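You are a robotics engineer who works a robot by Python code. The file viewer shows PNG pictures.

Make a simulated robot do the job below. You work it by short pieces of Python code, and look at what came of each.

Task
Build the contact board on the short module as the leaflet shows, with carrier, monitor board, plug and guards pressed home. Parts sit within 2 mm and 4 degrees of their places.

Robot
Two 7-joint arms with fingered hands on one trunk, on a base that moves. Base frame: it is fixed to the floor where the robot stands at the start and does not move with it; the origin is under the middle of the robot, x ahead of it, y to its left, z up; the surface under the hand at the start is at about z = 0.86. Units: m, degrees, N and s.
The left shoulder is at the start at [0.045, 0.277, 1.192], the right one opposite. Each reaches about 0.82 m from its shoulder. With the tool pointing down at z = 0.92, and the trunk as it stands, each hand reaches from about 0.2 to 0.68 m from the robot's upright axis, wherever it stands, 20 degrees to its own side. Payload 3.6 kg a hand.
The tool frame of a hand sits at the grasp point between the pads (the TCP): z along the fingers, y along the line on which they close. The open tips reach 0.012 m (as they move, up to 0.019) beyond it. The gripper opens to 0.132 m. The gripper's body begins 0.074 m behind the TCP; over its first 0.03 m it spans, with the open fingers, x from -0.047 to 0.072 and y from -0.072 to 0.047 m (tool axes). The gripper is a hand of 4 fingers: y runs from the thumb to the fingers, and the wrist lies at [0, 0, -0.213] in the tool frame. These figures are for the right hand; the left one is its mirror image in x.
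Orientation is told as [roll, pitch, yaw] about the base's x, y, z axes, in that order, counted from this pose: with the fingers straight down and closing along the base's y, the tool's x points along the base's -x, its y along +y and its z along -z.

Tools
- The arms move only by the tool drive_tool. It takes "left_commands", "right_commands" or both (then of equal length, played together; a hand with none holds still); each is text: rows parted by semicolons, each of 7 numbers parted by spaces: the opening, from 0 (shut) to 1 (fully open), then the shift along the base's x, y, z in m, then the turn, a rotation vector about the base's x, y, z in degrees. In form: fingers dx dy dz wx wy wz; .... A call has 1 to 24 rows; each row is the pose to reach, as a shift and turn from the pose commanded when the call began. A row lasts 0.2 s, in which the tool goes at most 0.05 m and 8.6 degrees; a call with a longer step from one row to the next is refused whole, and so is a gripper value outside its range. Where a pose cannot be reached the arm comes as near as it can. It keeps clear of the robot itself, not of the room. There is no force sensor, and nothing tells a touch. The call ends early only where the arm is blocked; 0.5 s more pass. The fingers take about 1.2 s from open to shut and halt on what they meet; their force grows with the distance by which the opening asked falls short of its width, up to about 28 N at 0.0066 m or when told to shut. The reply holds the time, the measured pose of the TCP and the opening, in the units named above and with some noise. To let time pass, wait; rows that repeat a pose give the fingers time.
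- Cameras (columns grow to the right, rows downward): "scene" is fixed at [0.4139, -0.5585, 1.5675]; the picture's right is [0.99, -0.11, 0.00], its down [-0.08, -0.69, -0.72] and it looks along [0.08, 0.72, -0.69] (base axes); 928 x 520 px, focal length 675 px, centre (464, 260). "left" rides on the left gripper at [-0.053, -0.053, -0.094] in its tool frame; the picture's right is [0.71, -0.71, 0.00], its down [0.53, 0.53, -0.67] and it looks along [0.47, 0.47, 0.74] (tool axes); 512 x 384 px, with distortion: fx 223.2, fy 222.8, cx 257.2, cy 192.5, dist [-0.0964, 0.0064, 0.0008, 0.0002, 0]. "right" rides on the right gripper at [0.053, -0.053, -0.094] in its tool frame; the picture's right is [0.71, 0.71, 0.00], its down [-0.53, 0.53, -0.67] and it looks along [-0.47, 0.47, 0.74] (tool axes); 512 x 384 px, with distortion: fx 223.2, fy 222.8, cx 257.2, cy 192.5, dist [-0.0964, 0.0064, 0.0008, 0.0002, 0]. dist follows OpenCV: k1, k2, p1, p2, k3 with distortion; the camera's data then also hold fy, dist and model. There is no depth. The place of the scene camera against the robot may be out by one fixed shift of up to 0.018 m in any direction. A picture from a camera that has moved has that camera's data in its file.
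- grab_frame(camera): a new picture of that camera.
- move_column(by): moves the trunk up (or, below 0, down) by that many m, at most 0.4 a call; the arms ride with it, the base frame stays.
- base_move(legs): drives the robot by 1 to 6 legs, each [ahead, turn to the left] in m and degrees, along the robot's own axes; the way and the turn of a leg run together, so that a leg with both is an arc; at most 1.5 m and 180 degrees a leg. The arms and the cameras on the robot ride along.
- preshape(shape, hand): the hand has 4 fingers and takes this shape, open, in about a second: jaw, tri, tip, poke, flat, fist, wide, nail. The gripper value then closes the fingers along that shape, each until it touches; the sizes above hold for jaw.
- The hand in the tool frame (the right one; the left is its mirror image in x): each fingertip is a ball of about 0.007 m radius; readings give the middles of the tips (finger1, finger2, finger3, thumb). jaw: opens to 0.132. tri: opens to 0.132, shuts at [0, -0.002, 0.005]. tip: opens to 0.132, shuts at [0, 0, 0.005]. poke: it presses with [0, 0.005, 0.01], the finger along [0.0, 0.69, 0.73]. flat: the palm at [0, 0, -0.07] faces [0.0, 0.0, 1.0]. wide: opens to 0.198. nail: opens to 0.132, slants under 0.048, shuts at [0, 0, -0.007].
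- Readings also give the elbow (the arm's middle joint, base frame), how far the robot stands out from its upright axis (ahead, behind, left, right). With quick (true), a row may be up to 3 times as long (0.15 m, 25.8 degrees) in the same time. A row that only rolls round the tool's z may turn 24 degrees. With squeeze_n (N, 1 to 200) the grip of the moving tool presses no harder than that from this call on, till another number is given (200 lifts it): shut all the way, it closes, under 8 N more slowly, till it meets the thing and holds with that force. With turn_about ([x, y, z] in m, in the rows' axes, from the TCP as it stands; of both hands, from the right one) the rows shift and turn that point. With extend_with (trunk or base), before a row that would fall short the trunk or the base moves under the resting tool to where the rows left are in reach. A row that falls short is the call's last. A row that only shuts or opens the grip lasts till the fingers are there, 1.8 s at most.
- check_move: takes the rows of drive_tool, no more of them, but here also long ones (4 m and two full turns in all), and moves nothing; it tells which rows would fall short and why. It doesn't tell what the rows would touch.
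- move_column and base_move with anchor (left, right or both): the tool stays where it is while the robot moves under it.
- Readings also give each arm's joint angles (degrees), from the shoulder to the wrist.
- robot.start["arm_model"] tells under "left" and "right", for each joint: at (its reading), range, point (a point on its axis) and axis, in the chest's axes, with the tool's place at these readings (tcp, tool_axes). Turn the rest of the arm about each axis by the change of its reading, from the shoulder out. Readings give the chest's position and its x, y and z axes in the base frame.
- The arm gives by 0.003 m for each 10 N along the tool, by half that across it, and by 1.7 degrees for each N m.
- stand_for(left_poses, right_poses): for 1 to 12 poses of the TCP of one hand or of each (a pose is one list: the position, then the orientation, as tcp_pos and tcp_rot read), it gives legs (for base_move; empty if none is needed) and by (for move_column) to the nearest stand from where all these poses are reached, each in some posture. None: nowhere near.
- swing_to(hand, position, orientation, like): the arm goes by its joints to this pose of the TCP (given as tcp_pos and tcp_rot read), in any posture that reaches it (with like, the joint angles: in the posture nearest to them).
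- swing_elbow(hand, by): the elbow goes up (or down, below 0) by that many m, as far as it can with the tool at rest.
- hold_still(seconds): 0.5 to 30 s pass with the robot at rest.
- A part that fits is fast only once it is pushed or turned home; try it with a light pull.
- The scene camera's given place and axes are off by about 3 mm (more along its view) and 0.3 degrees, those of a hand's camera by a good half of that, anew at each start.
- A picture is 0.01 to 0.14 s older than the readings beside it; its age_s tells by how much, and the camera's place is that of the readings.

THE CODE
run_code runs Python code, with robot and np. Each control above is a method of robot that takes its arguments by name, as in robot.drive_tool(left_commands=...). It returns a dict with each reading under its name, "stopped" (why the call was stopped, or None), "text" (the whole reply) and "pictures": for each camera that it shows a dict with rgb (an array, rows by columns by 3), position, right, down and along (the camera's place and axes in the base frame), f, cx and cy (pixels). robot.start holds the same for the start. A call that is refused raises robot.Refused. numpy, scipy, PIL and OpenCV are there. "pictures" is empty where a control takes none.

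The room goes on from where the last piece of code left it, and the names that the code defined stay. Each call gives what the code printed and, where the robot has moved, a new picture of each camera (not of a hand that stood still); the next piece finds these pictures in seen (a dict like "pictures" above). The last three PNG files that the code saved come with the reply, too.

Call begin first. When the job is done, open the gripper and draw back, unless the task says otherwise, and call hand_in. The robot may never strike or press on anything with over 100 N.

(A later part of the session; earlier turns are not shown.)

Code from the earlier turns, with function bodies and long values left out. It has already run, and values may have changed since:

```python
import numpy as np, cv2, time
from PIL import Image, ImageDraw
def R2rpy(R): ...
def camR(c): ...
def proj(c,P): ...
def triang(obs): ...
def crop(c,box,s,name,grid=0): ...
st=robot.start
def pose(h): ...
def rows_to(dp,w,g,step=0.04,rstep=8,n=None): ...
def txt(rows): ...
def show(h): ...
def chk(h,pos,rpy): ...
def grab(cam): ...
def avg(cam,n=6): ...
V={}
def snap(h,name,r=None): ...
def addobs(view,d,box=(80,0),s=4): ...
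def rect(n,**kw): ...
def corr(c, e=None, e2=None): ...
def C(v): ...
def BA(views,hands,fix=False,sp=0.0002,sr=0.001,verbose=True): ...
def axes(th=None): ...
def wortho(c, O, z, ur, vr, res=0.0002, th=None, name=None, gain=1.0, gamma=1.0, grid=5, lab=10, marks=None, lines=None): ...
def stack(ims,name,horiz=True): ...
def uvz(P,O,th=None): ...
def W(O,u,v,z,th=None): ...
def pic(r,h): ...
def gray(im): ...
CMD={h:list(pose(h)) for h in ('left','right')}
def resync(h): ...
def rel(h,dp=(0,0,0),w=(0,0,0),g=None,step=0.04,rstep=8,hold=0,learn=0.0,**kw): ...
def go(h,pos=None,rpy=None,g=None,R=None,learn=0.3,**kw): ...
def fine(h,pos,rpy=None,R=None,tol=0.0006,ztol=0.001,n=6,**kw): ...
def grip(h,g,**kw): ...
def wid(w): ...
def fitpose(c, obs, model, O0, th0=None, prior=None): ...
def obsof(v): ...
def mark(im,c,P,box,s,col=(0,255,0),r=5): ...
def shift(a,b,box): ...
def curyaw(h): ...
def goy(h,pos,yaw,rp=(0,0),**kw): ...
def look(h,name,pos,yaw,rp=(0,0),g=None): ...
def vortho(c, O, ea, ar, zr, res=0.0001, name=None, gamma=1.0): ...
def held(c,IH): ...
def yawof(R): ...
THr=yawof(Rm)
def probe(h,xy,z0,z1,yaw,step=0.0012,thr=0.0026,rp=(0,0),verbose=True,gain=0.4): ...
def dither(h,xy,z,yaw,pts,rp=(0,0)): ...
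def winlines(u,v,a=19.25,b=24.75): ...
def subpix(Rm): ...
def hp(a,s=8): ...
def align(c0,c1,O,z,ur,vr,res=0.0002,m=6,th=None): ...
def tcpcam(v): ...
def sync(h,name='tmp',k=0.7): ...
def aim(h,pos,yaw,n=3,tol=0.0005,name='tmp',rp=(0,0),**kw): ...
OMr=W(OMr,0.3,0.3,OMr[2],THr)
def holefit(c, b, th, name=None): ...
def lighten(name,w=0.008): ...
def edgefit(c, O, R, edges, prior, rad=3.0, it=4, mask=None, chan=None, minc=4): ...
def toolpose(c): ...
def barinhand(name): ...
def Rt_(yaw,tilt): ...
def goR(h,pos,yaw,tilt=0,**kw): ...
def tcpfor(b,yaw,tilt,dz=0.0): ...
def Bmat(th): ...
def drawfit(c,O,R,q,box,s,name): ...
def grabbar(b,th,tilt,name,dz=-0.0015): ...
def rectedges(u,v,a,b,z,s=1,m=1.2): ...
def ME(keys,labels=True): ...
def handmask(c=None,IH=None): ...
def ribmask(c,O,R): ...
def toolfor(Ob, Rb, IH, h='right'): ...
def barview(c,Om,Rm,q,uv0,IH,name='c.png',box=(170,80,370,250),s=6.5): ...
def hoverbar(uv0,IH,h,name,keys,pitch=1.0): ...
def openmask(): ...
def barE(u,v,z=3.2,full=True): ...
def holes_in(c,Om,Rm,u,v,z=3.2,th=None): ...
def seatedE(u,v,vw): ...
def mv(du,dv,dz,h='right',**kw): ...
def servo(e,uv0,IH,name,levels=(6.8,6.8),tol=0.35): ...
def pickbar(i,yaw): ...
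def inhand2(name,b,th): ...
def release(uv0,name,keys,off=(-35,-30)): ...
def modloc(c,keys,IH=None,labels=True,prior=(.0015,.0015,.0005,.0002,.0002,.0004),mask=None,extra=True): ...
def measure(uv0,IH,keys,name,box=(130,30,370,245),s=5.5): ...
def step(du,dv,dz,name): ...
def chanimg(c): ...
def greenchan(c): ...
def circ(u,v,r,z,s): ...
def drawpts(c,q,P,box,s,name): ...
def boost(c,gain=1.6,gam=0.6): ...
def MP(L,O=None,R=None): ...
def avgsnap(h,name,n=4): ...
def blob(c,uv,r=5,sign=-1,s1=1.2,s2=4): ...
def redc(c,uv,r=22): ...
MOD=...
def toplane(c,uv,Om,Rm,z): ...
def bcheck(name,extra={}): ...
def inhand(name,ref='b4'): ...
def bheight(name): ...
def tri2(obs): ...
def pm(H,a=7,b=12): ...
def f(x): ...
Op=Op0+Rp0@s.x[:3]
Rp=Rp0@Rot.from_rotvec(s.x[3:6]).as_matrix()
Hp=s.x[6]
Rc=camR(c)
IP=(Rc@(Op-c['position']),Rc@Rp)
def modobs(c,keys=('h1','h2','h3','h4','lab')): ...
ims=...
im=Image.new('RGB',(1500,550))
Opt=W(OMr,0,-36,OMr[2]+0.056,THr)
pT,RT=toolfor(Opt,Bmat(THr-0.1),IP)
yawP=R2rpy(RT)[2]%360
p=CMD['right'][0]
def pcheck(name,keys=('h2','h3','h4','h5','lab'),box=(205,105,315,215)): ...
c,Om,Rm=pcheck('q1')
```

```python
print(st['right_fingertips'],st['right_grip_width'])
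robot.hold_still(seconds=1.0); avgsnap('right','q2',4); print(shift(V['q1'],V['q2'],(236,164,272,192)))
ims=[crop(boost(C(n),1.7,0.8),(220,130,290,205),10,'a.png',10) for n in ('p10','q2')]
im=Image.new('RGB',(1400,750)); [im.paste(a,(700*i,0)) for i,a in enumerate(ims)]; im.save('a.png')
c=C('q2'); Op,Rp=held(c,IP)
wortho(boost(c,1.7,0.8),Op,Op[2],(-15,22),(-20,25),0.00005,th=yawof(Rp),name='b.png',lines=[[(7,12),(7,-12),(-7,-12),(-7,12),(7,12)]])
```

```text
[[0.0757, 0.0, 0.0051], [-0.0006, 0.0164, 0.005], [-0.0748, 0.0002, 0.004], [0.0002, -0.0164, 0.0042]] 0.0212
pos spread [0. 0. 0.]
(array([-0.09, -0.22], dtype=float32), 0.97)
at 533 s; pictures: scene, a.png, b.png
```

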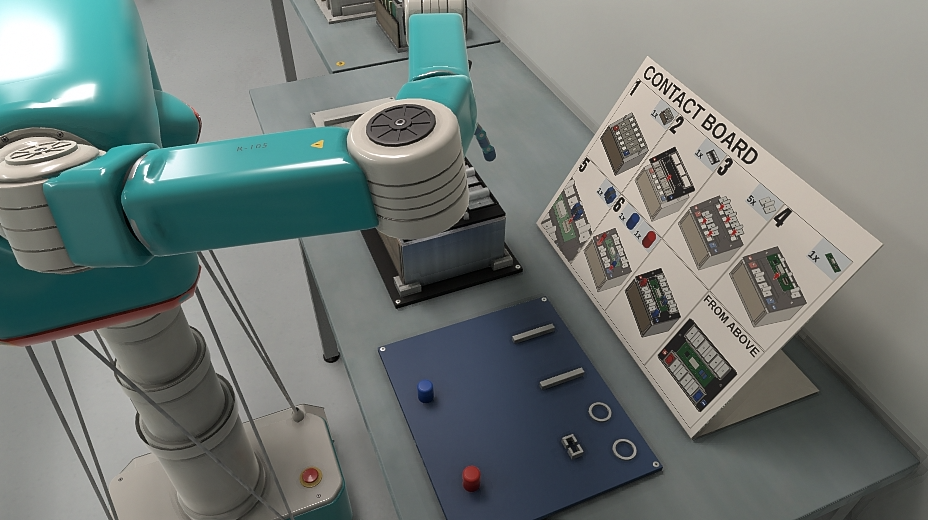

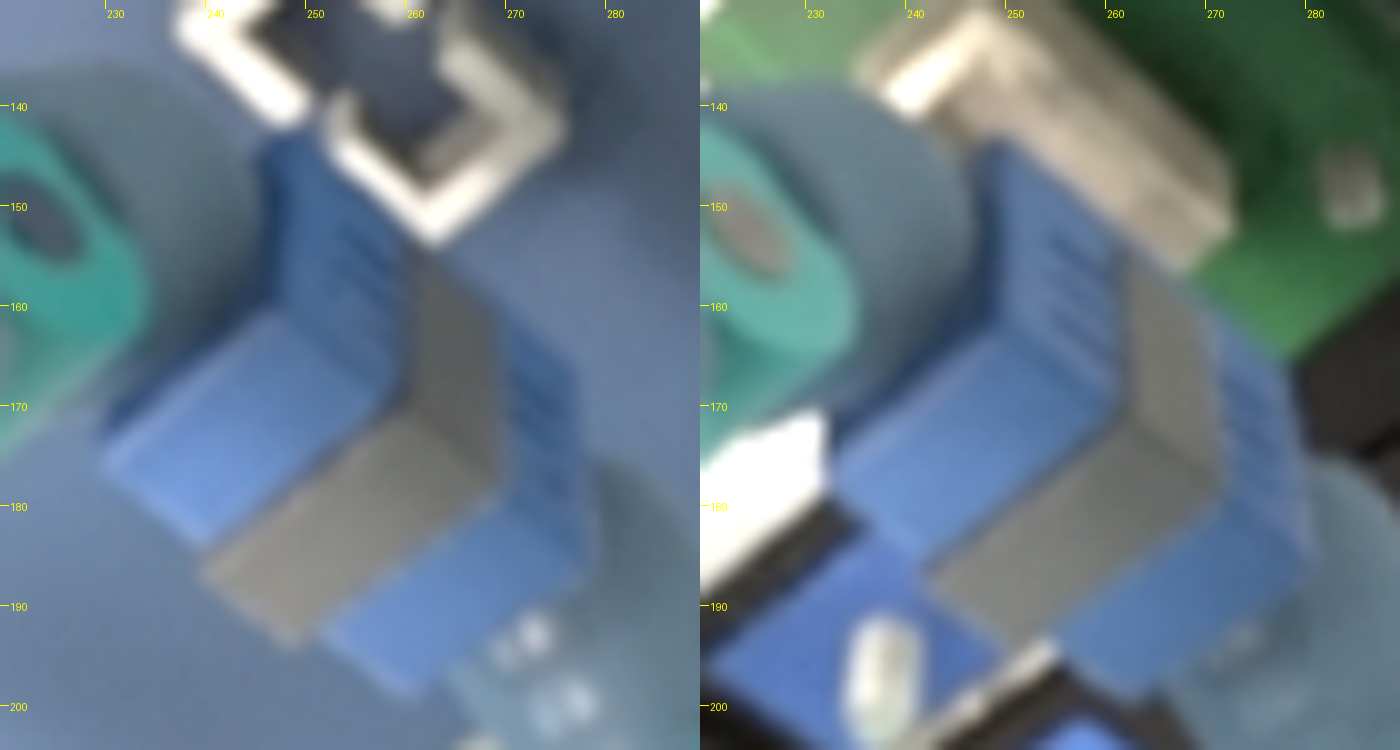

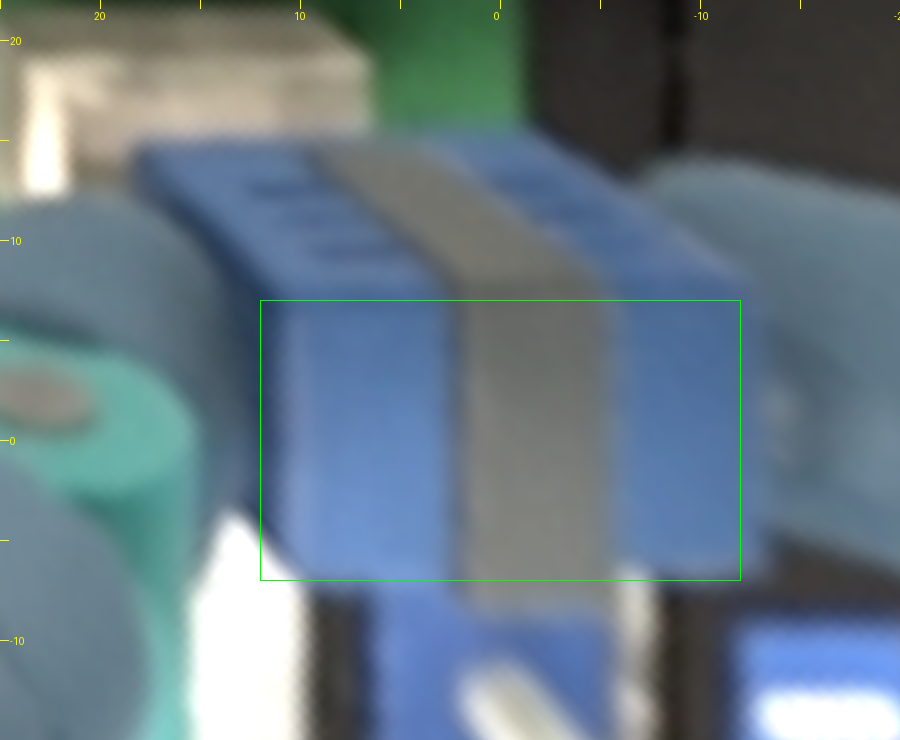

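```python
def bluechan(c):
    a=c['rgb'].astype(np.float32); return 400*np.clip((a[...,2]-a[...,0])/(a.sum(-1)+20),-0.05,0.3)
bw=3.6; bt=0.6; bu=7.7
PE=[((-6,bw,bt),(6,bw,bt),(0,1,0),-1),((-6,-bw,bt),(6,-bw,bt),(0,-1,0),-1),((bu,bw,-1.5),(bu,bw,-16),(0,1,0),-1),((bu,-bw,-1.5),(bu,-bw,-16),(0,-1,0),-1)]
def bandedges(name,Op,Rp):
    c=C(name); ch=cv2.GaussianBlur(bluechan(c),(0,0),0.5)
    from scipy.ndimage import map_coordinates
    out=[]
    for lab,P0 in [('top-5',(-5,0,bt)),('top0',(0,0,bt)),('top5',(5,0,bt)),('s-3',(bu,0,-3)),('s-8',(bu,0,-8)),('s-13',(bu,0,-13)),('s-15.5',(bu,0,-15.5))]:
        vs=np.arange(-8,8.01,0.05); pr=0
        for d in (-1,0,1):
            dd=np.array([d,0,0]) if lab[0]=='t' else np.array([0,0,d])
            uv=proj(c,Op+((np.array(P0)+dd)[None]+vs[:,None]*[0,1,0])@Rp.T/1e3); pr=pr+map_coordinates(ch,[uv[:,1],uv[:,0]],order=3)
        g=np.gradient(pr); w1=np.clip(g-0.5*g.max(),0,None); w2=np.clip(-g+0.5*g.min(),0,None)
        a=(vs*w1).sum()/w1.sum(); b=(vs*w2).sum()/w2.sum(); out.append((lab,round((a+b)/2,2),round(a-b,1)))
    print(name,[(l,float(x),float(y)) for l,x,y in out]); return np.array([x for l,x,y in out])
e={}
for n in ('p7','p8','p10','q1','q2'): e[n]=bandedges(n,*held(C(n),IP))
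print(e['q2']-e['p7'],e['p10']-e['p7'])
ims=[]
for n in ('p7','p10','q2'):
    c=C(n); Op,Rp=held(c,IP)
    # rectify the far face
    vs=np.arange(16,-16,-0.07); zs=np.arange(4,-24,-0.07); Vv,Zz=np.meshgrid(vs,zs)
    uv=proj(c,Op+np.stack([7+0*Vv.ravel(),Vv.ravel(),Zz.ravel()],1)@Rp.T/1e3).astype(np.float32)
    a=Image.fromarray(cv2.remap(boost(c,1.8,0.8)['rgb'],uv[:,0].reshape(Vv.shape),uv[:,1].reshape(Vv.shape),cv2.INTER_CUBIC)); d=ImageDraw.Draw(a)
    d.rectangle([4/.07,4/.07,28/.07,23/.07],outline=(0,255,0)); ims.append(a)
im=Image.new('RGB',(1400,400)); [im.paste(a,(465*i,0)) for i,a in enumerate(ims)]; im.save('a.png')
```

```text
p7 [('top-5', -0.44, 7.8), ('top0', -0.37, 7.9), ('top5', -0.33, 7.9), ('s-3', -1.1, 8.2), ('s-8', -0.99, 7.8), ('s-13', -0.97, 7.8), ('s-15.5', -1.15, 7.3)]
p8 [('top-5', -0.09, 8.0), ('top0', 0.0, 8.1), ('top5', 0.06, 8.1), ('s-3', -0.18, 7.9), ('s-8', -0.3, 8.1), ('s-13', -0.17, 7.6), ('s-15.5', -0.67, 7.4)]
p10 [('top-5', -0.06, 8.1), ('top0', -0.02, 8.1), ('top5', 0.04, 8.1), ('s-3', -0.24, 7.7), ('s-8', -0.29, 8.0), ('s-13', -0.13, 7.6), ('s-15.5', 0.04, 7.9)]
q1 [('top-5', -1.62, 7.7), ('top0', -1.45, 7.7), ('top5', -1.42, 7.7), ('s-3', -1.8, 8.0), ('s-8', -1.65, 8.1), ('s-13', -1.6, 8.4), ('s-15.5', -1.63, 7.9)]
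q2 [('top-5', -1.53, 7.9), ('top0', -1.37, 7.8), ('top5', -1.38, 7.8), ('s-3', -1.74, 8.0), ('s-8', -1.63, 8.1), ('s-13', -1.4, 8.0), ('s-15.5', -1.58, 7.9)]
[-1.09 -1.   -1.05 -0.64 -0.64 -0.43 -0.43] [0.38 0.35 0.37 0.86 0.7  0.84 1.19]
at 533 s; pictures: a.png
```

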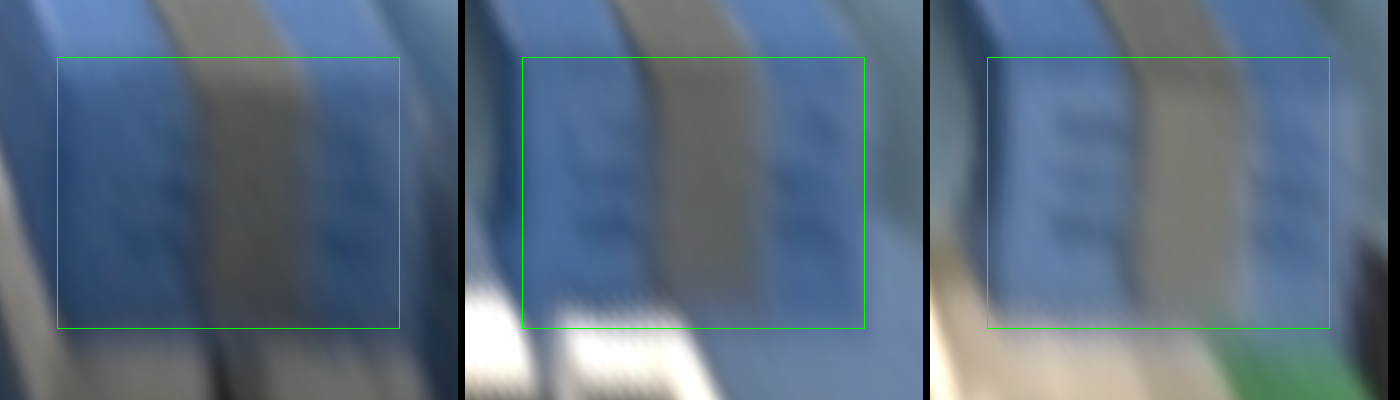

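```python
IP0=IP
def pcheck(name,keys=('h2','h3','h4','lab'),du=0.25):
    avgsnap('right',name,3); c=C(name); o=modobs(c,keys)
    Om,Rm=fitpose(c,o,MOD,OMr,THr,prior=np.array([.003,.003,.0015,.002,.002,.005]))
    Op,Rp=held(c,IP0); eb=bandedges(name,Op,Rp); dv=(eb-e['p10'])[:6].mean(); Op=Op+Rp@[du/1e3,dv/1e3,0]
    V[name]['Om']=Om; V[name]['Rm']=Rm
    print('dv %.2f'%dv,'plug top',np.round(Rm.T@(Op-Om)*1e3,2),'tongue tip',np.round(Rm.T@(Op+Rp@[0,0,-0.027]-Om)*1e3,2),'dyaw %.2f'%(yawof(Rp)-yawof(Rm)))
    cb=boost(c,1.5,0.8)
    a=wortho(cb,Om,Om[2]+0.0203,(-20,16),(-58,-16),0.00006,th=yawof(Rm),lines=[[(7,-23.5),(7,-48.5),(-7,-48.5),(-7,-23.5),(7,-23.5)],[(3.6,-26.5),(3.6,-45.5),(-3.6,-45.5),(-3.6,-26.5),(3.6,-26.5)]])
    b=wortho(cb,Op,Op[2],(-14,22),(-20,22),0.00006,th=yawof(Rp),lines=[[(7,12),(7,-12),(-7,-12),(-7,12),(7,12)]])
    im=Image.new('RGB',(1400,600)); im.paste(a,(0,0)); im.paste(b,(700,0)); im.save('a.png')
    return c,Om,Rm
mv(-2.5,0,0,hold=1); mv(0,0,-8,step=0.004,hold=2)
c,Om,Rm=pcheck('q3')
```

```text
pos spread [0. 0. 0.]
shift uvz mm [-0.09  0.13 -0.11] rot deg [ 0.03  0.03 -0.05] rms px 0.28
q3 [('top-5', -0.82, 7.8), ('top0', -0.94, 7.8), ('top5', -0.73, 7.9), ('s-3', -1.22, 8.4), ('s-8', -1.19, 8.1), ('s-13', -0.92, 8.0), ('s-15.5', -1.19, 8.2)]
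dv -0.85 plug top [ -0.9  -35.4   51.77] tongue tip [ -0.51 -35.61  24.78] dyaw 0.02
at 534 s; pictures: scene, right, a.png
```

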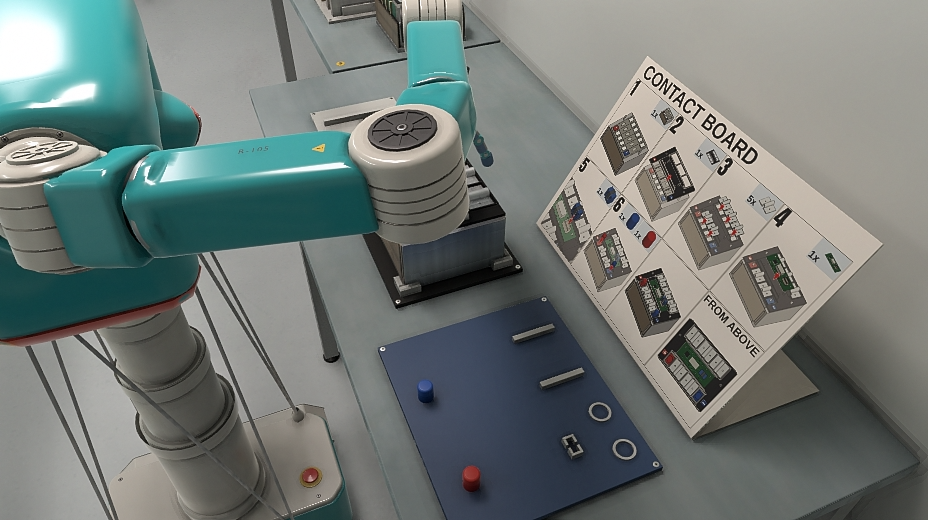

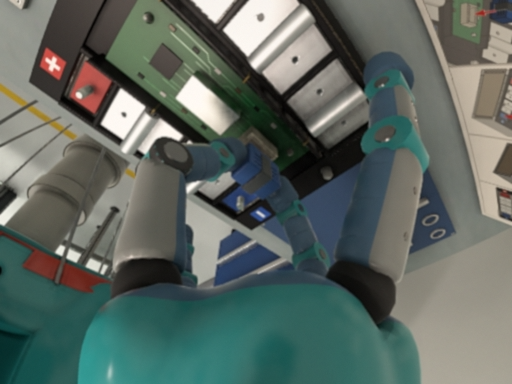

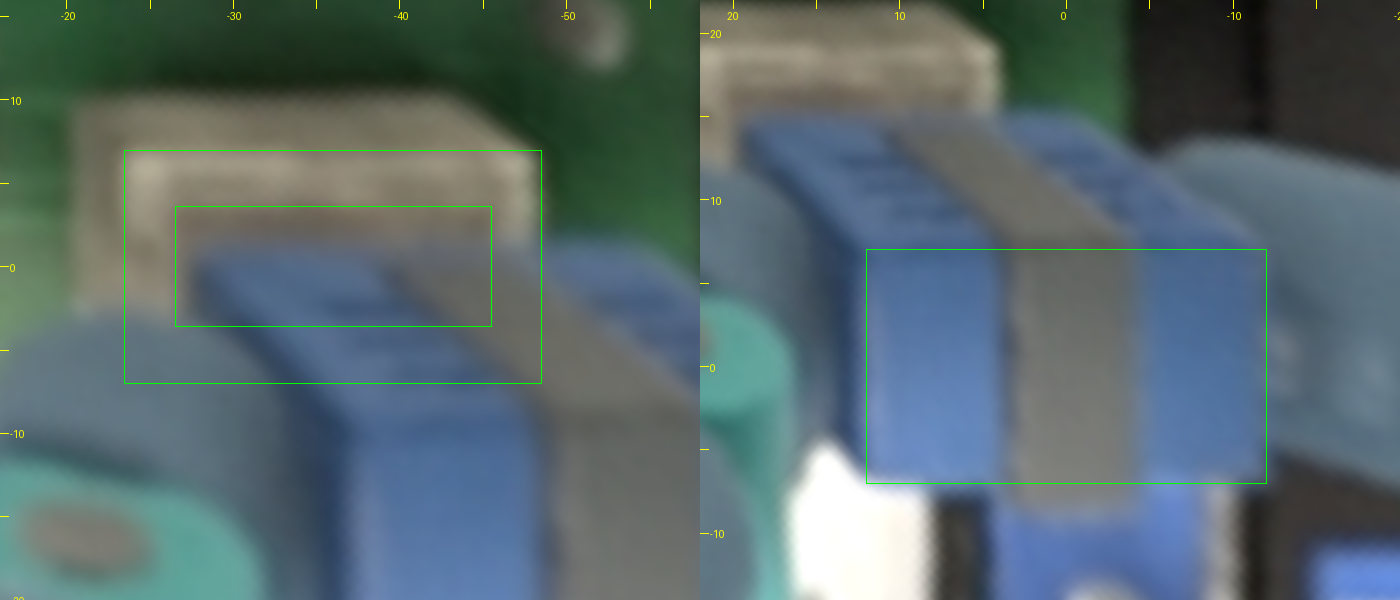

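```python
mv(0.6,-0.2,-2,w=(0,0,-0.7),hold=2); c,Om,Rm=pcheck('q4')
mv(0,0,-3,step=0.0015,hold=2); c,Om,Rm=pcheck('q5')
mv(0,0,-2,step=0.001,hold=2); c,Om,Rm=pcheck('q6')
```

```text
pos spread [0. 0. 0.]
shift uvz mm [-0.16  0.06  0.39] rot deg [ 0.06  0.04 -0.09] rms px 0.41
q4 [('top-5', -0.81, 7.7), ('top0', -0.91, 7.7), ('top5', -0.73, 7.9), ('s-3', -1.21, 8.2), ('s-8', -1.13, 8.0), ('s-13', -0.97, 8.0), ('s-15.5', -1.22, 8.2)]
dv -0.84 plug top [ -0.38 -36.26  49.82] tongue tip [ -0.01 -36.44  22.82] dyaw -0.46
pos spread [0. 0. 0.]
shift uvz mm [-0.13 -1.94  0.25] rot deg [ 0.04  0.03 -0.07] rms px 0.31
q5 [('top-5', -0.93, 7.8), ('top0', -0.97, 7.7), ('top5', -0.81, 8.0), ('s-3', -1.24, 8.3), ('s-8', -1.27, 8.0), ('s-13', -1.02, 7.9), ('s-15.5', -1.22, 8.2)]
dv -0.92 plug top [ -0.07 -35.59  46.43] tongue tip [  0.28 -35.84  19.43] dyaw -0.45
pos spread [0. 0. 0.]
shift uvz mm [ 0.55  0.05 -0.03] rot deg [ 0.04  0.03 -0.06] rms px 0.32
q6 [('top-5', -1.23, 7.9), ('top0', -1.13, 7.7), ('top5', -1.03, 7.9), ('s-3', -1.38, 8.2), ('s-8', -1.35, 8.2), ('s-13', -1.09, 7.8), ('s-15.5', -1.28, 8.1)]
dv -1.08 plug top [ -0.45 -36.92  44.9 ] tongue tip [ -0.08 -37.12  17.9 ] dyaw -0.51
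at 537 s; pictures: scene, right, a.png
```

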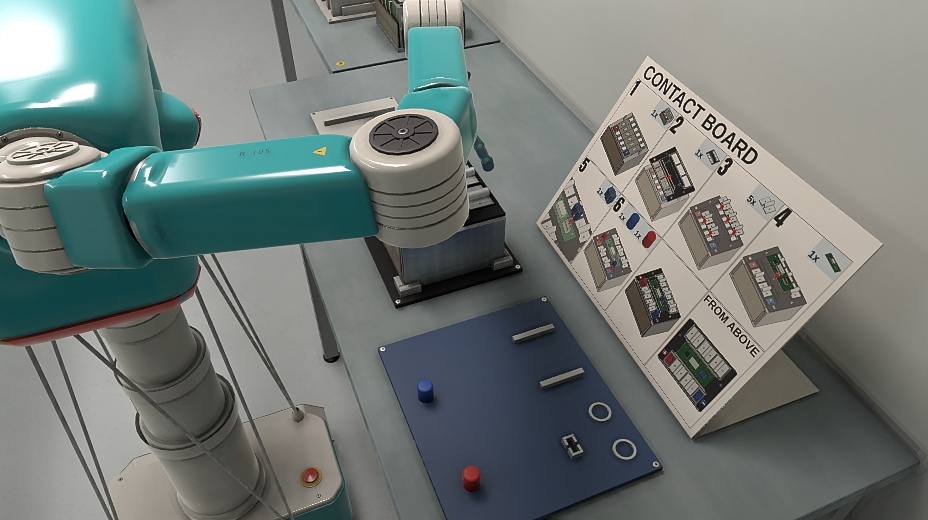

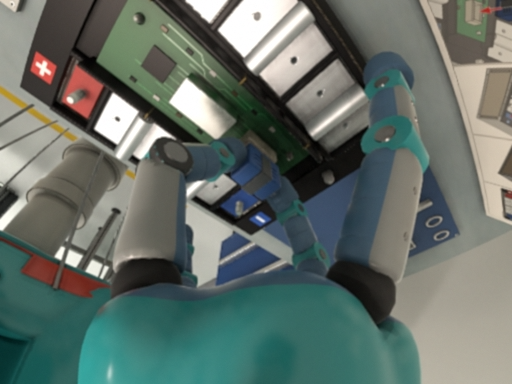

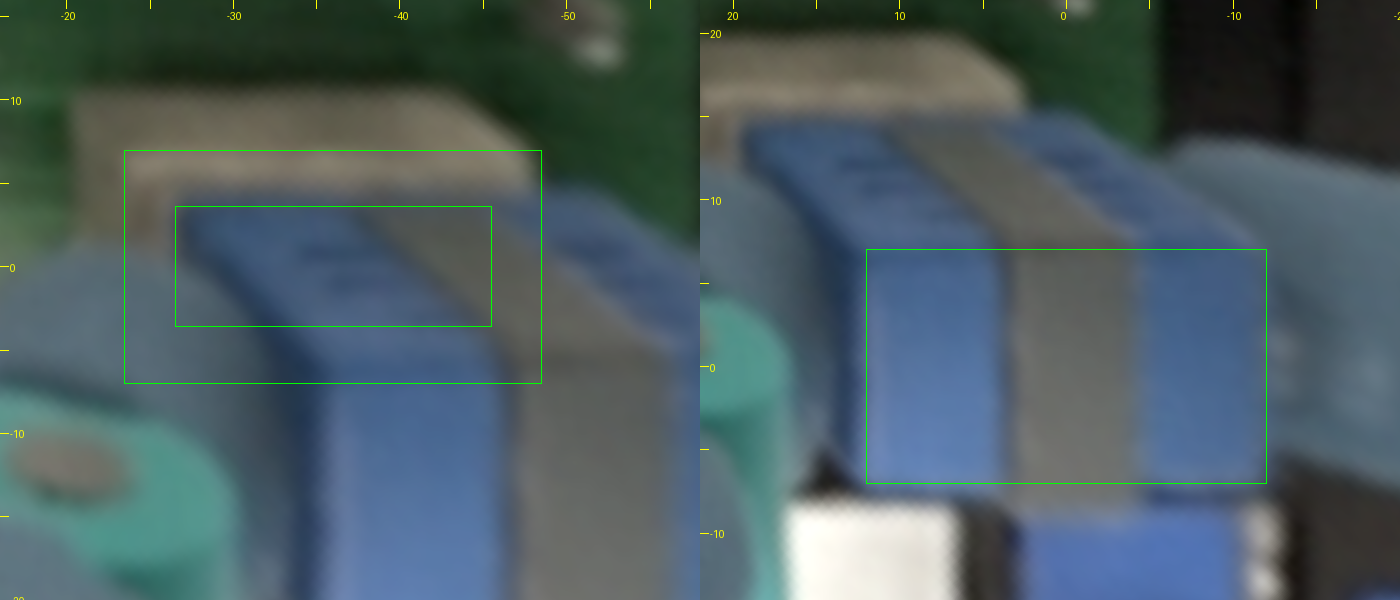

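```python
mv(0.2,0.7,-1.5,hold=2); c,Om,Rm=pcheck('q7')
mv(0,0,-2,step=0.001,hold=2); c,Om,Rm=pcheck('q8')
mv(0,0,-2,step=0.001,hold=2); c,Om,Rm=pcheck('q9')
```

```text
pos spread [0. 0. 0.]
shift uvz mm [0.7  0.07 0.07] rot deg [ 0.04  0.03 -0.02] rms px 0.28
q7 [('top-5', -1.74, 7.9), ('top0', -1.62, 7.8), ('top5', -1.53, 7.9), ('s-3', -1.78, 8.4), ('s-8', -1.72, 8.1), ('s-13', -1.36, 7.9), ('s-15.5', -1.82, 8.7)]
dv -1.51 plug top [ -0.59 -36.95  44.52] tongue tip [ -0.2  -37.19  17.53] dyaw -0.52
pos spread [0. 0. 0.]
shift uvz mm [-1.06 -0.38  0.61] rot deg [ 0.07  0.05 -0.16] rms px 0.50
q8 [('top-5', -1.59, 7.9), ('top0', -1.45, 8.0), ('top5', -1.42, 7.9), ('s-3', -1.89, 8.0), ('s-8', -1.78, 7.9), ('s-13', -1.51, 8.0), ('s-15.5', -1.47, 7.6)]
dv -1.49 plug top [ -0.27 -36.51  42.3 ] tongue tip [  0.11 -36.85  15.3 ] dyaw -0.45
pos spread [0. 0. 0.]
shift uvz mm [-1.03 -0.18 -0.35] rot deg [ 0.07  0.05 -0.19] rms px 0.54
q9 [('top-5', -1.52, 7.8), ('top0', -1.38, 7.8), ('top5', -1.26, 7.8), ('s-3', -1.8, 8.2), ('s-8', -1.79, 7.7), ('s-13', -1.47, 8.0), ('s-15.5', -1.47, 7.8)]
dv -1.42 plug top [ -0.3  -36.68  40.1 ] tongue tip [  0.03 -36.93  13.1 ] dyaw -0.44
at 539 s; pictures: scene, right, a.png
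```

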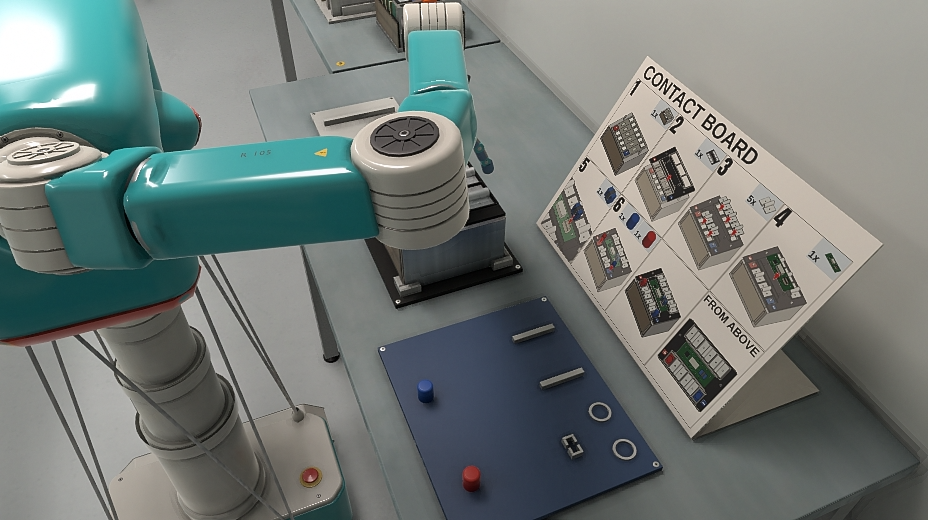

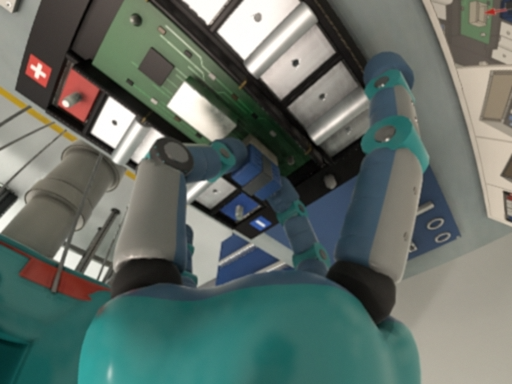

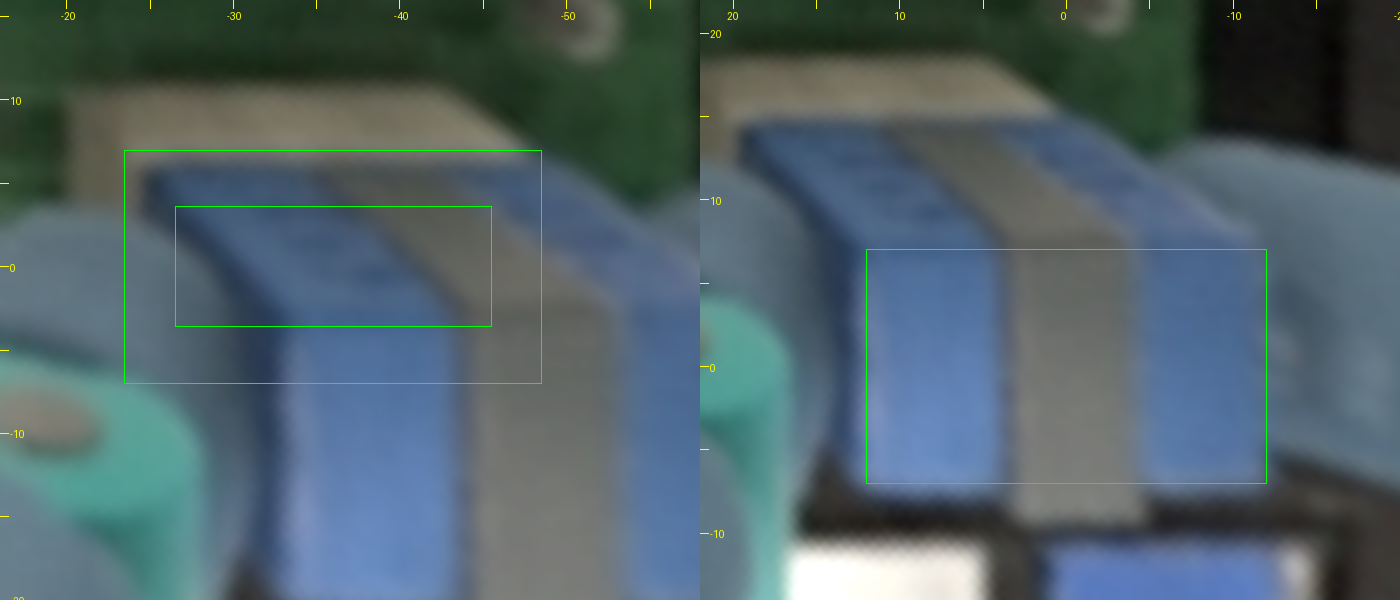

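```python
for i in range(4):
    mv(0,0,-2,step=0.001,hold=2); c,Om,Rm=pcheck('q1%d'%i); print(st['right_fingertips'],st['right_grip_width'])
```

```text
pos spread [0. 0. 0.]
shift uvz mm [-0.7   0.32 -0.09] rot deg [ 0.05  0.04 -0.11] rms px 0.46
q10 [('top-5', -0.66, 7.8), ('top0', -0.54, 8.0), ('top5', -0.51, 8.0), ('s-3', -0.82, 8.0), ('s-8', -0.87, 7.9), ('s-13', -0.84, 7.8), ('s-15.5', -1.17, 8.3)]
dv -0.59 plug top [ -0.58 -36.24  38.78] tongue tip [ -0.17 -36.45  11.79] dyaw -0.45
[[0.0757, 0.0, 0.0051], [-0.0003, 0.0155, 0.0035], [-0.0748, 0.0002, 0.004], [0.001, -0.0165, 0.0049]] 0.0218
pos spread [0. 0. 0.]
shift uvz mm [-0.78  0.33 -0.09] rot deg [ 0.06  0.05 -0.14] rms px 0.51
q11 [('top-5', -1.3, 7.9), ('top0', -1.22, 7.8), ('top5', -1.13, 7.9), ('s-3', -1.15, 8.0), ('s-8', -1.16, 7.9), ('s-13', -1.21, 7.5), ('s-15.5', -1.45, 7.1)]
dv -1.08 plug top [ -0.39 -36.44  38.39] tongue tip [  0.03 -36.66  11.39] dyaw -0.45
[[0.0757, 0.0, 0.0051], [-0.0007, 0.016, 0.0044], [-0.0748, 0.0002, 0.004], [0.0003, -0.016, 0.0055]] 0.0218
pos spread [0. 0. 0.]
shift uvz mm [ 0.22 -1.36  0.13] rot deg [ 0.05  0.04 -0.2 ] rms px 0.45
q12 [('top-5', -2.04, 8.1), ('top0', -2.06, 8.0), ('top5', -1.97, 8.1), ('s-3', -1.52, 7.9), ('s-8', -1.68, 8.1), ('s-13', -1.63, 8.0), ('s-15.5', -2.01, 8.0)]
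dv -1.70 plug top [ -0.48 -36.78  37.69] tongue tip [ -0.03 -37.    10.69] dyaw -0.47
[[0.0757, 0.0, 0.0051], [-0.0005, 0.0158, 0.0038], [-0.0748, 0.0002, 0.004], [0.0002, -0.0159, 0.004]] 0.0226
pos spread [0. 0. 0.]
shift uvz mm [ 0.18 -1.4   0.09] rot deg [ 0.07  0.05 -0.21] rms px 0.50
q13 [('top-5', -2.63, 8.0), ('top0', -2.54, 8.1), ('top5', -2.52, 8.2), ('s-3', -2.02, 7.9), ('s-8', -1.78, 8.1), ('s-13', -1.91, 8.0), ('s-15.5', -2.35, 8.4)]
dv -2.12 plug top [ -0.48 -36.87  37.43] tongue tip [  0.01 -37.11  10.44] dyaw -0.47
[[0.0757, 0.0, 0.0051], [-0.0002, 0.0175, 0.0045], [-0.0748, 0.0002, 0.004], [0.0002, -0.0159, 0.004]] 0.0229
at 543 s; pictures: scene, a.png
```

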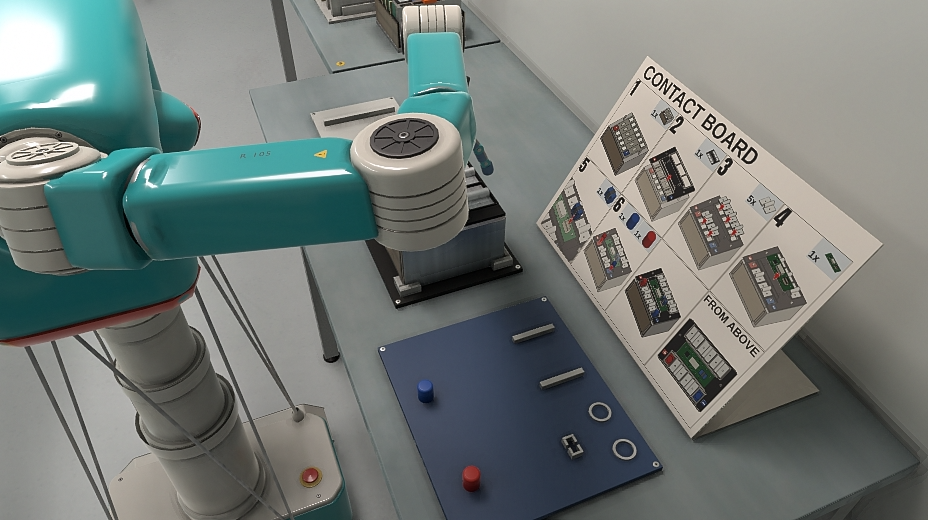

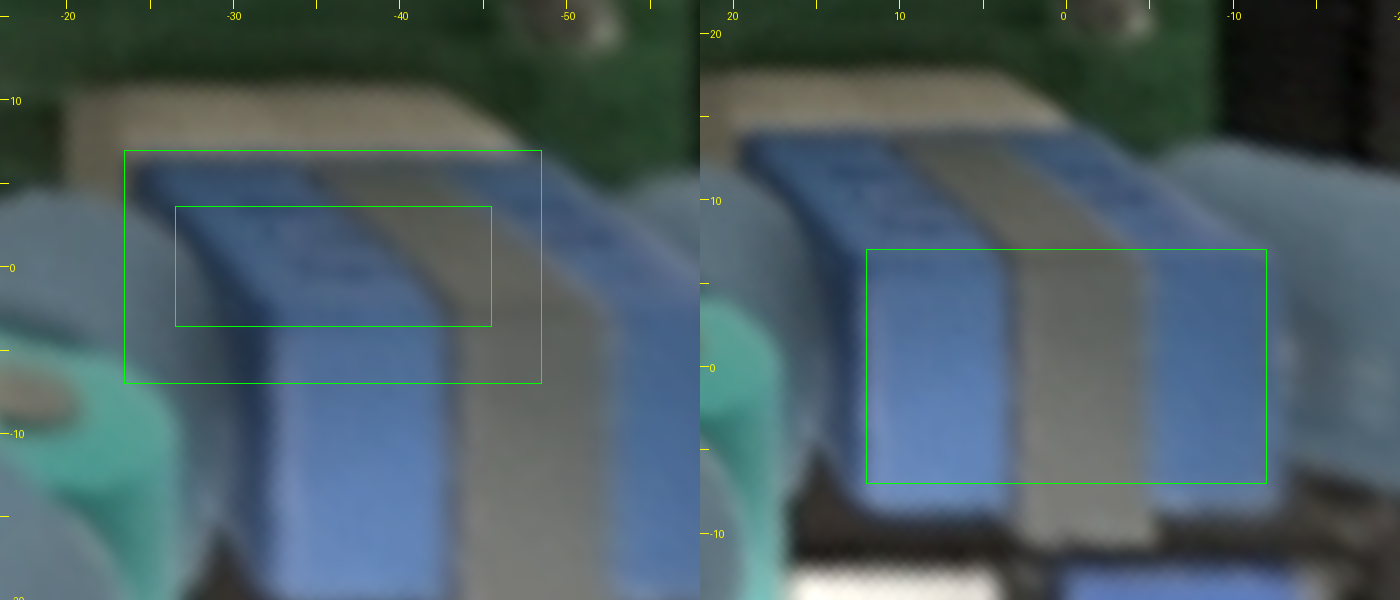

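```python
def plugz(name):
    # u of the body's lower far edge on the rim plane and of the top's near edge on z=39.5, in module frame
    c=C(name); Om,Rm=V[name]['Om'],V[name]['Rm']; ch=cv2.GaussianBlur(bluechan(c),(0,0),0.5)
    from scipy.ndimage import map_coordinates
    res=[]
    for z,us,vs,sg in ((20.3,np.arange(2,10,0.05),(-28,-29,-30,-31,-44,-45),-1),):
        pr=0
        for v in vs:
            uv=proj(c,MP([(u,v,z) for u in us],Om,Rm)); pr=pr+map_coordinates(ch,[uv[:,1],uv[:,0]],order=3)
        g=np.gradient(pr)*sg; w=np.clip(g-0.5*g.max(),0,None); res.append((us*w).sum()/w.sum())
    # socket's foot edge for reference
    g0=cv2.GaussianBlur(c['rgb'][...,0].astype(np.float32),(0,0),0.5); us=np.arange(8,14,0.05); pr=0
    for v in (-26,-30,-34,-38):
        uv=proj(c,MP([(u,v,20.3) for u in us],Om,Rm)); pr=pr+map_coordinates(g0,[uv[:,1],uv[:,0]],order=3)
    g=-np.gradient(pr); w=np.clip(g-0.5*g.max(),0,None); ft=(us*w).sum()/w.sum()
    print(name,'plug edge %.2f foot %.2f diff %.2f'%(res[0],ft,ft-res[0]))
for n in ('q8','q9','q10','q11','q12','q13'): plugz(n)
mv(0,0,-2.5,step=0.001,hold=3); c,Om,Rm=pcheck('q14'); plugz('q14'); print(st['right_fingertips'],st['right_grip_width'])
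mv(0,0,9,step=0.003,hold=2); c,Om,Rm=pcheck('q15'); plugz('q15')
```

```text
q8 plug edge 5.34 foot 10.55 diff 5.20
q9 plug edge 6.19 foot 10.73 diff 4.54
q10 plug edge 6.42 foot 10.70 diff 4.27
q11 plug edge 6.51 foot 10.77 diff 4.25
q12 plug edge 6.46 foot 10.70 diff 4.24
q13 plug edge 6.40 foot 10.72 diff 4.32
pos spread [0. 0. 0.]
shift uvz mm [-0.95 -0.65 -0.69] rot deg [ 0.06  0.05 -0.17] rms px 0.46
q14 [('top-5', -2.94, 8.1), ('top0', -2.86, 8.1), ('top5', -2.76, 8.1), ('s-3', -2.15, 8.0), ('s-8', -1.88, 8.0), ('s-13', -2.01, 7.7), ('s-15.5', -2.48, 7.5)]
dv -2.32 plug top [ -0.58 -37.13  36.85] tongue tip [ -0.05 -37.33   9.85] dyaw -0.47
q14 plug edge 6.46 foot 10.74 diff 4.28
[[0.0757, 0.0, 0.0051], [0.0002, 0.0172, 0.0035], [-0.0748, 0.0002, 0.004], [0.0002, -0.0159, 0.004]] 0.023
pos spread [0. 0. 0.]
shift uvz mm [-0.74 -1.06 -0.08] rot deg [ 0.08  0.06 -0.18] rms px 0.58
q15 [('top-5', -2.16, 8.1), ('top0', -2.13, 7.9), ('top5', -2.0, 8.0), ('s-3', -2.16, 7.8), ('s-8', -1.97, 8.2), ('s-13', -1.89, 7.7), ('s-15.5', -2.16, 7.6)]
dv -1.93 plug top [ -0.55 -36.78  38.56] tongue tip [ -0.19 -37.08  11.57] dyaw -0.43
q15 plug edge 6.26 foot 10.69 diff 4.43
at 545 s; pictures: scene, a.png
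```

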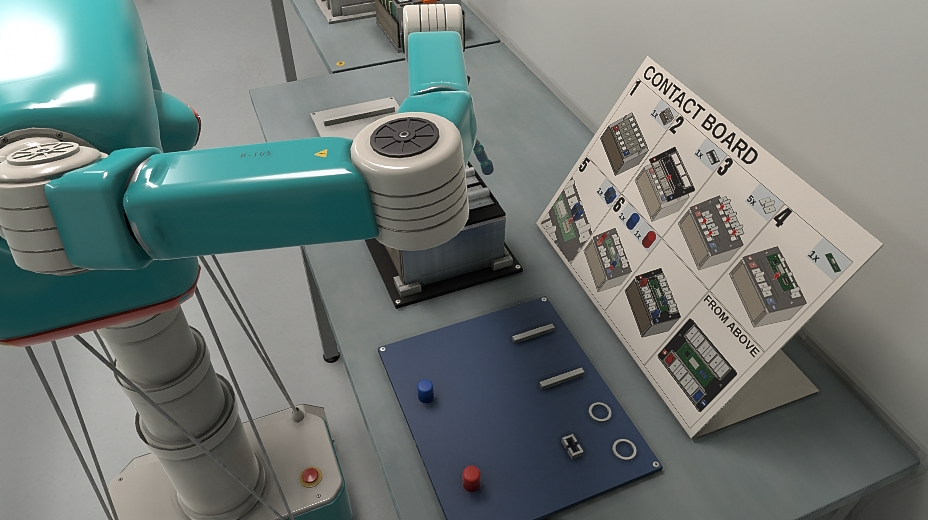

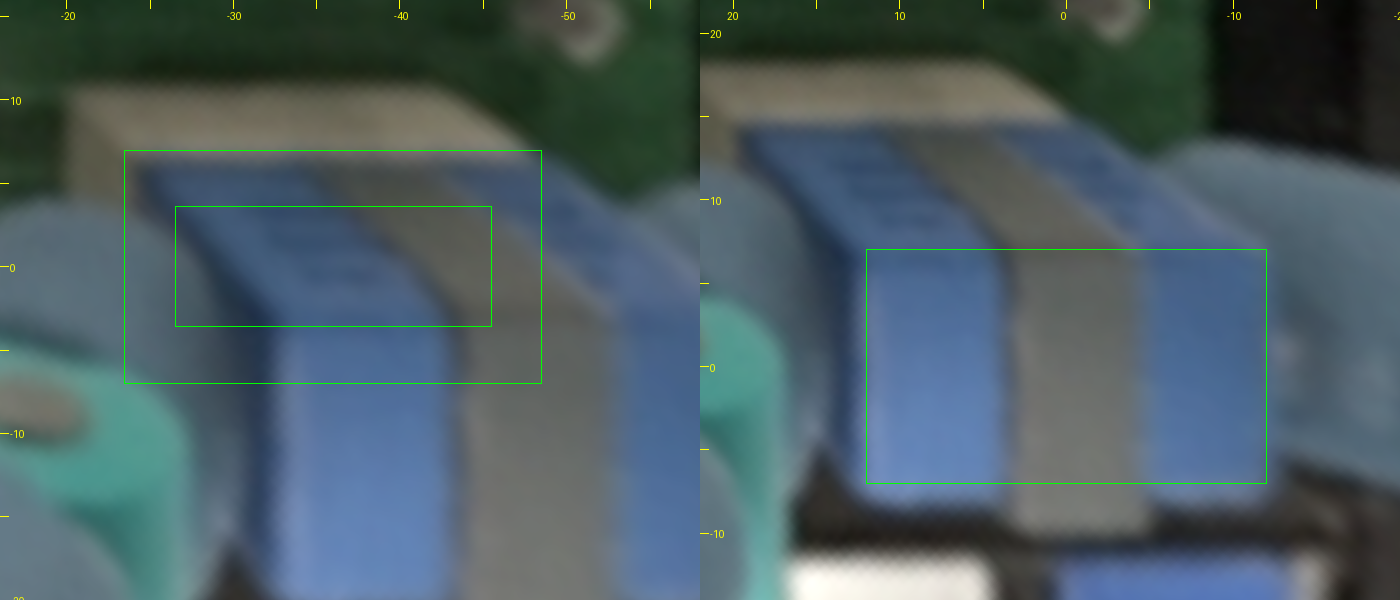

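```python
mv(0,0,2,step=0.001,hold=2); c,Om,Rm=pcheck('q16'); plugz('q16')
mv(0,0,1.3,step=0.001,hold=2); c,Om,Rm=pcheck('q17'); plugz('q17')
```

```text
pos spread [0. 0. 0.]
shift uvz mm [-0.65  0.58  0.53] rot deg [ 0.07  0.05 -0.08] rms px 0.48
q16 [('top-5', -1.45, 7.9), ('top0', -1.34, 7.9), ('top5', -1.28, 7.9), ('s-3', -1.42, 8.0), ('s-8', -1.53, 8.0), ('s-13', -1.45, 8.1), ('s-15.5', -1.69, 8.0)]
dv -1.29 plug top [ -0.47 -36.46  39.27] tongue tip [ -0.14 -36.74  12.27] dyaw -0.40
q16 plug edge 6.16 foot 10.62 diff 4.46
pos spread [0. 0. 0.]
shift uvz mm [-0.57  0.21  0.91] rot deg [ 0.07  0.05 -0.06] rms px 0.40
q17 [('top-5', -0.87, 7.9), ('top0', -0.79, 7.8), ('top5', -0.66, 7.9), ('s-3', -1.26, 8.3), ('s-8', -1.43, 8.3), ('s-13', -1.18, 7.8), ('s-15.5', -1.58, 7.7)]
dv -0.92 plug top [ -0.55 -36.38  39.75] tongue tip [ -0.22 -36.59  12.75] dyaw -0.44
q17 plug edge 6.27 foot 10.73 diff 4.46
at 547 s; pictures: scene, a.png
```

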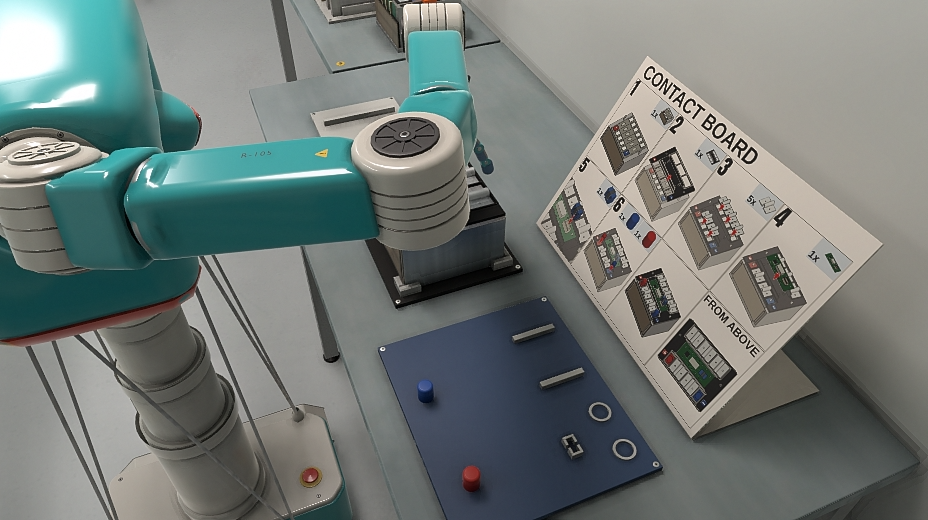

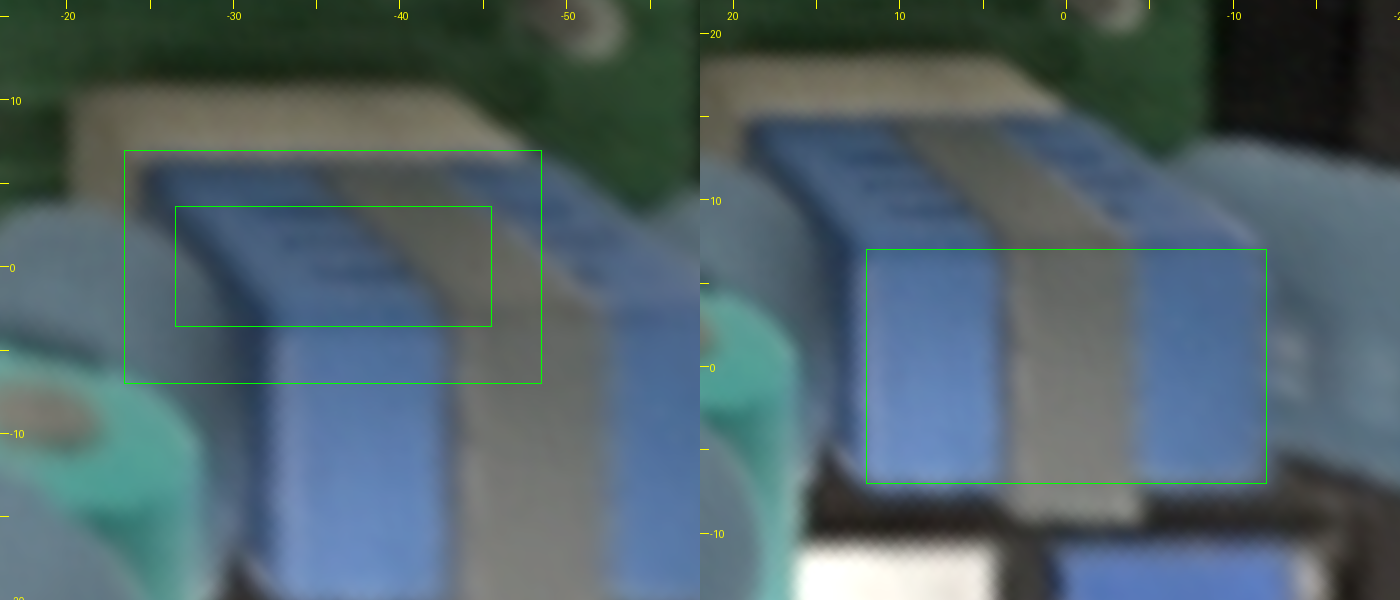

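```python
mv(0,0,1.7,step=0.001,hold=3); c,Om,Rm=pcheck('q18'); plugz('q18')
```

```text
pos spread [0. 0. 0.]
shift uvz mm [-0.54  0.1   0.93] rot deg [ 0.07  0.06 -0.06] rms px 0.50
q18 [('top-5', -1.02, 7.9), ('top0', -0.92, 7.8), ('top5', -0.76, 8.0), ('s-3', -1.45, 8.2), ('s-8', -1.46, 8.2), ('s-13', -1.4, 7.9), ('s-15.5', -1.72, 7.8)]
dv -1.05 plug top [ -0.49 -36.26  39.87] tongue tip [ -0.17 -36.48  12.87] dyaw -0.45
q18 plug edge 6.26 foot 10.70 diff 4.44
at 548 s; pictures: scene, a.png
```

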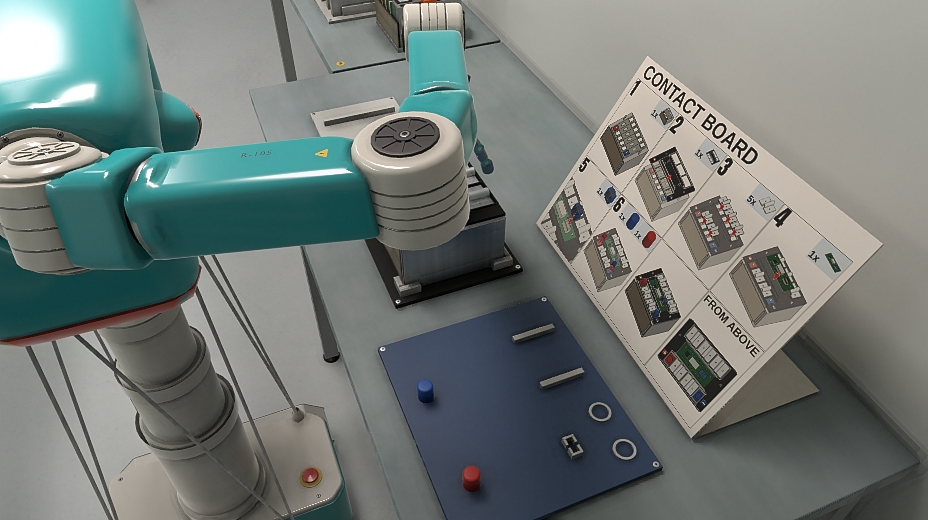

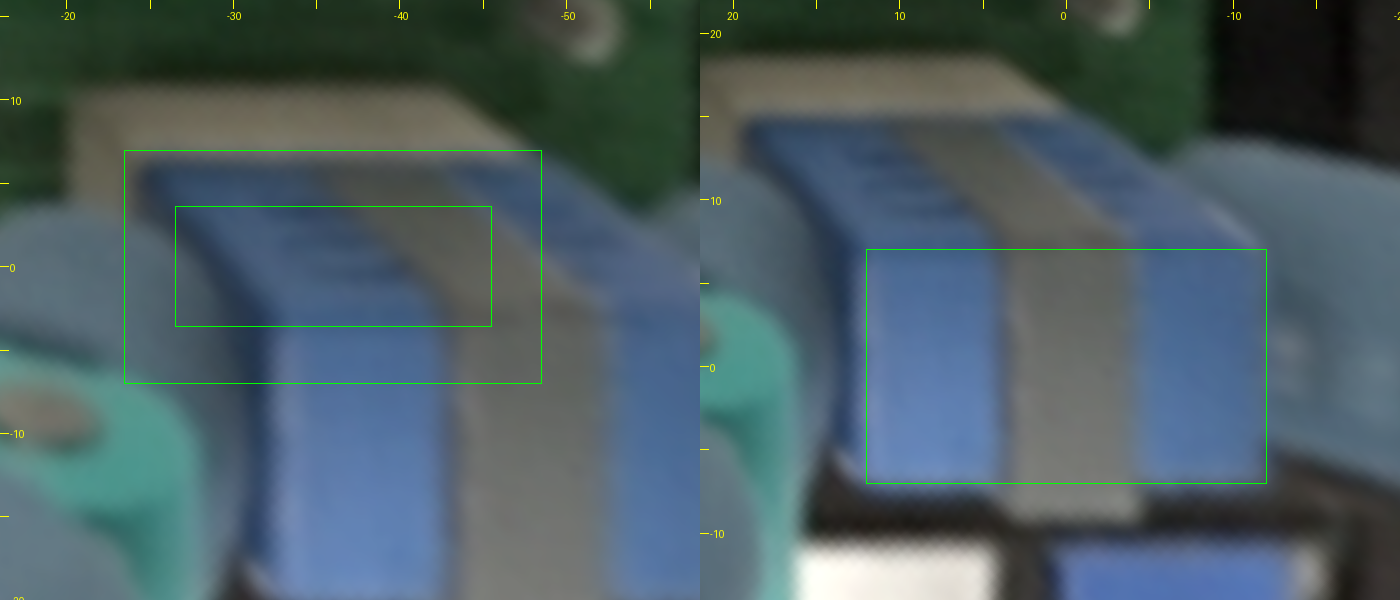

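```python
mv(0,0,-8,step=0.002,hold=2); mv(0,0,4.3,step=0.002,hold=2)
grip('right',wid(0.036),hold=3)
mv(0,0,8,step=0.004); mv(0,0,32,step=0.016,hold=1)
grip('right',0.8,hold=1)
go('right',W(OMr,-45,-10,OMr[2]+0.066,THr),rpy=(0,0,195.9),learn=0,hold=2,step=0.03)
avgsnap('right','g0',4)
Image.fromarray(V['g0']['rgb']).resize((1024,768),Image.LANCZOS).save('a.png')
```

```text
width 0.0359 [[0.097, -0.0007, -0.0098], [-0.0004, 0.0259, 0.0053], [-0.0938, -0.001, -0.0073], [-0.0001, -0.0245, 0.0045]]
width 0.1035 [[0.097, -0.0007, -0.0098], [-0.0001, 0.0588, 0.0054], [-0.0917, 0.0005, -0.0058], [-0.0002, -0.0589, 0.0062]]
pos spread [0. 0. 0.]
at 557 s; pictures: scene, right, a.png
```

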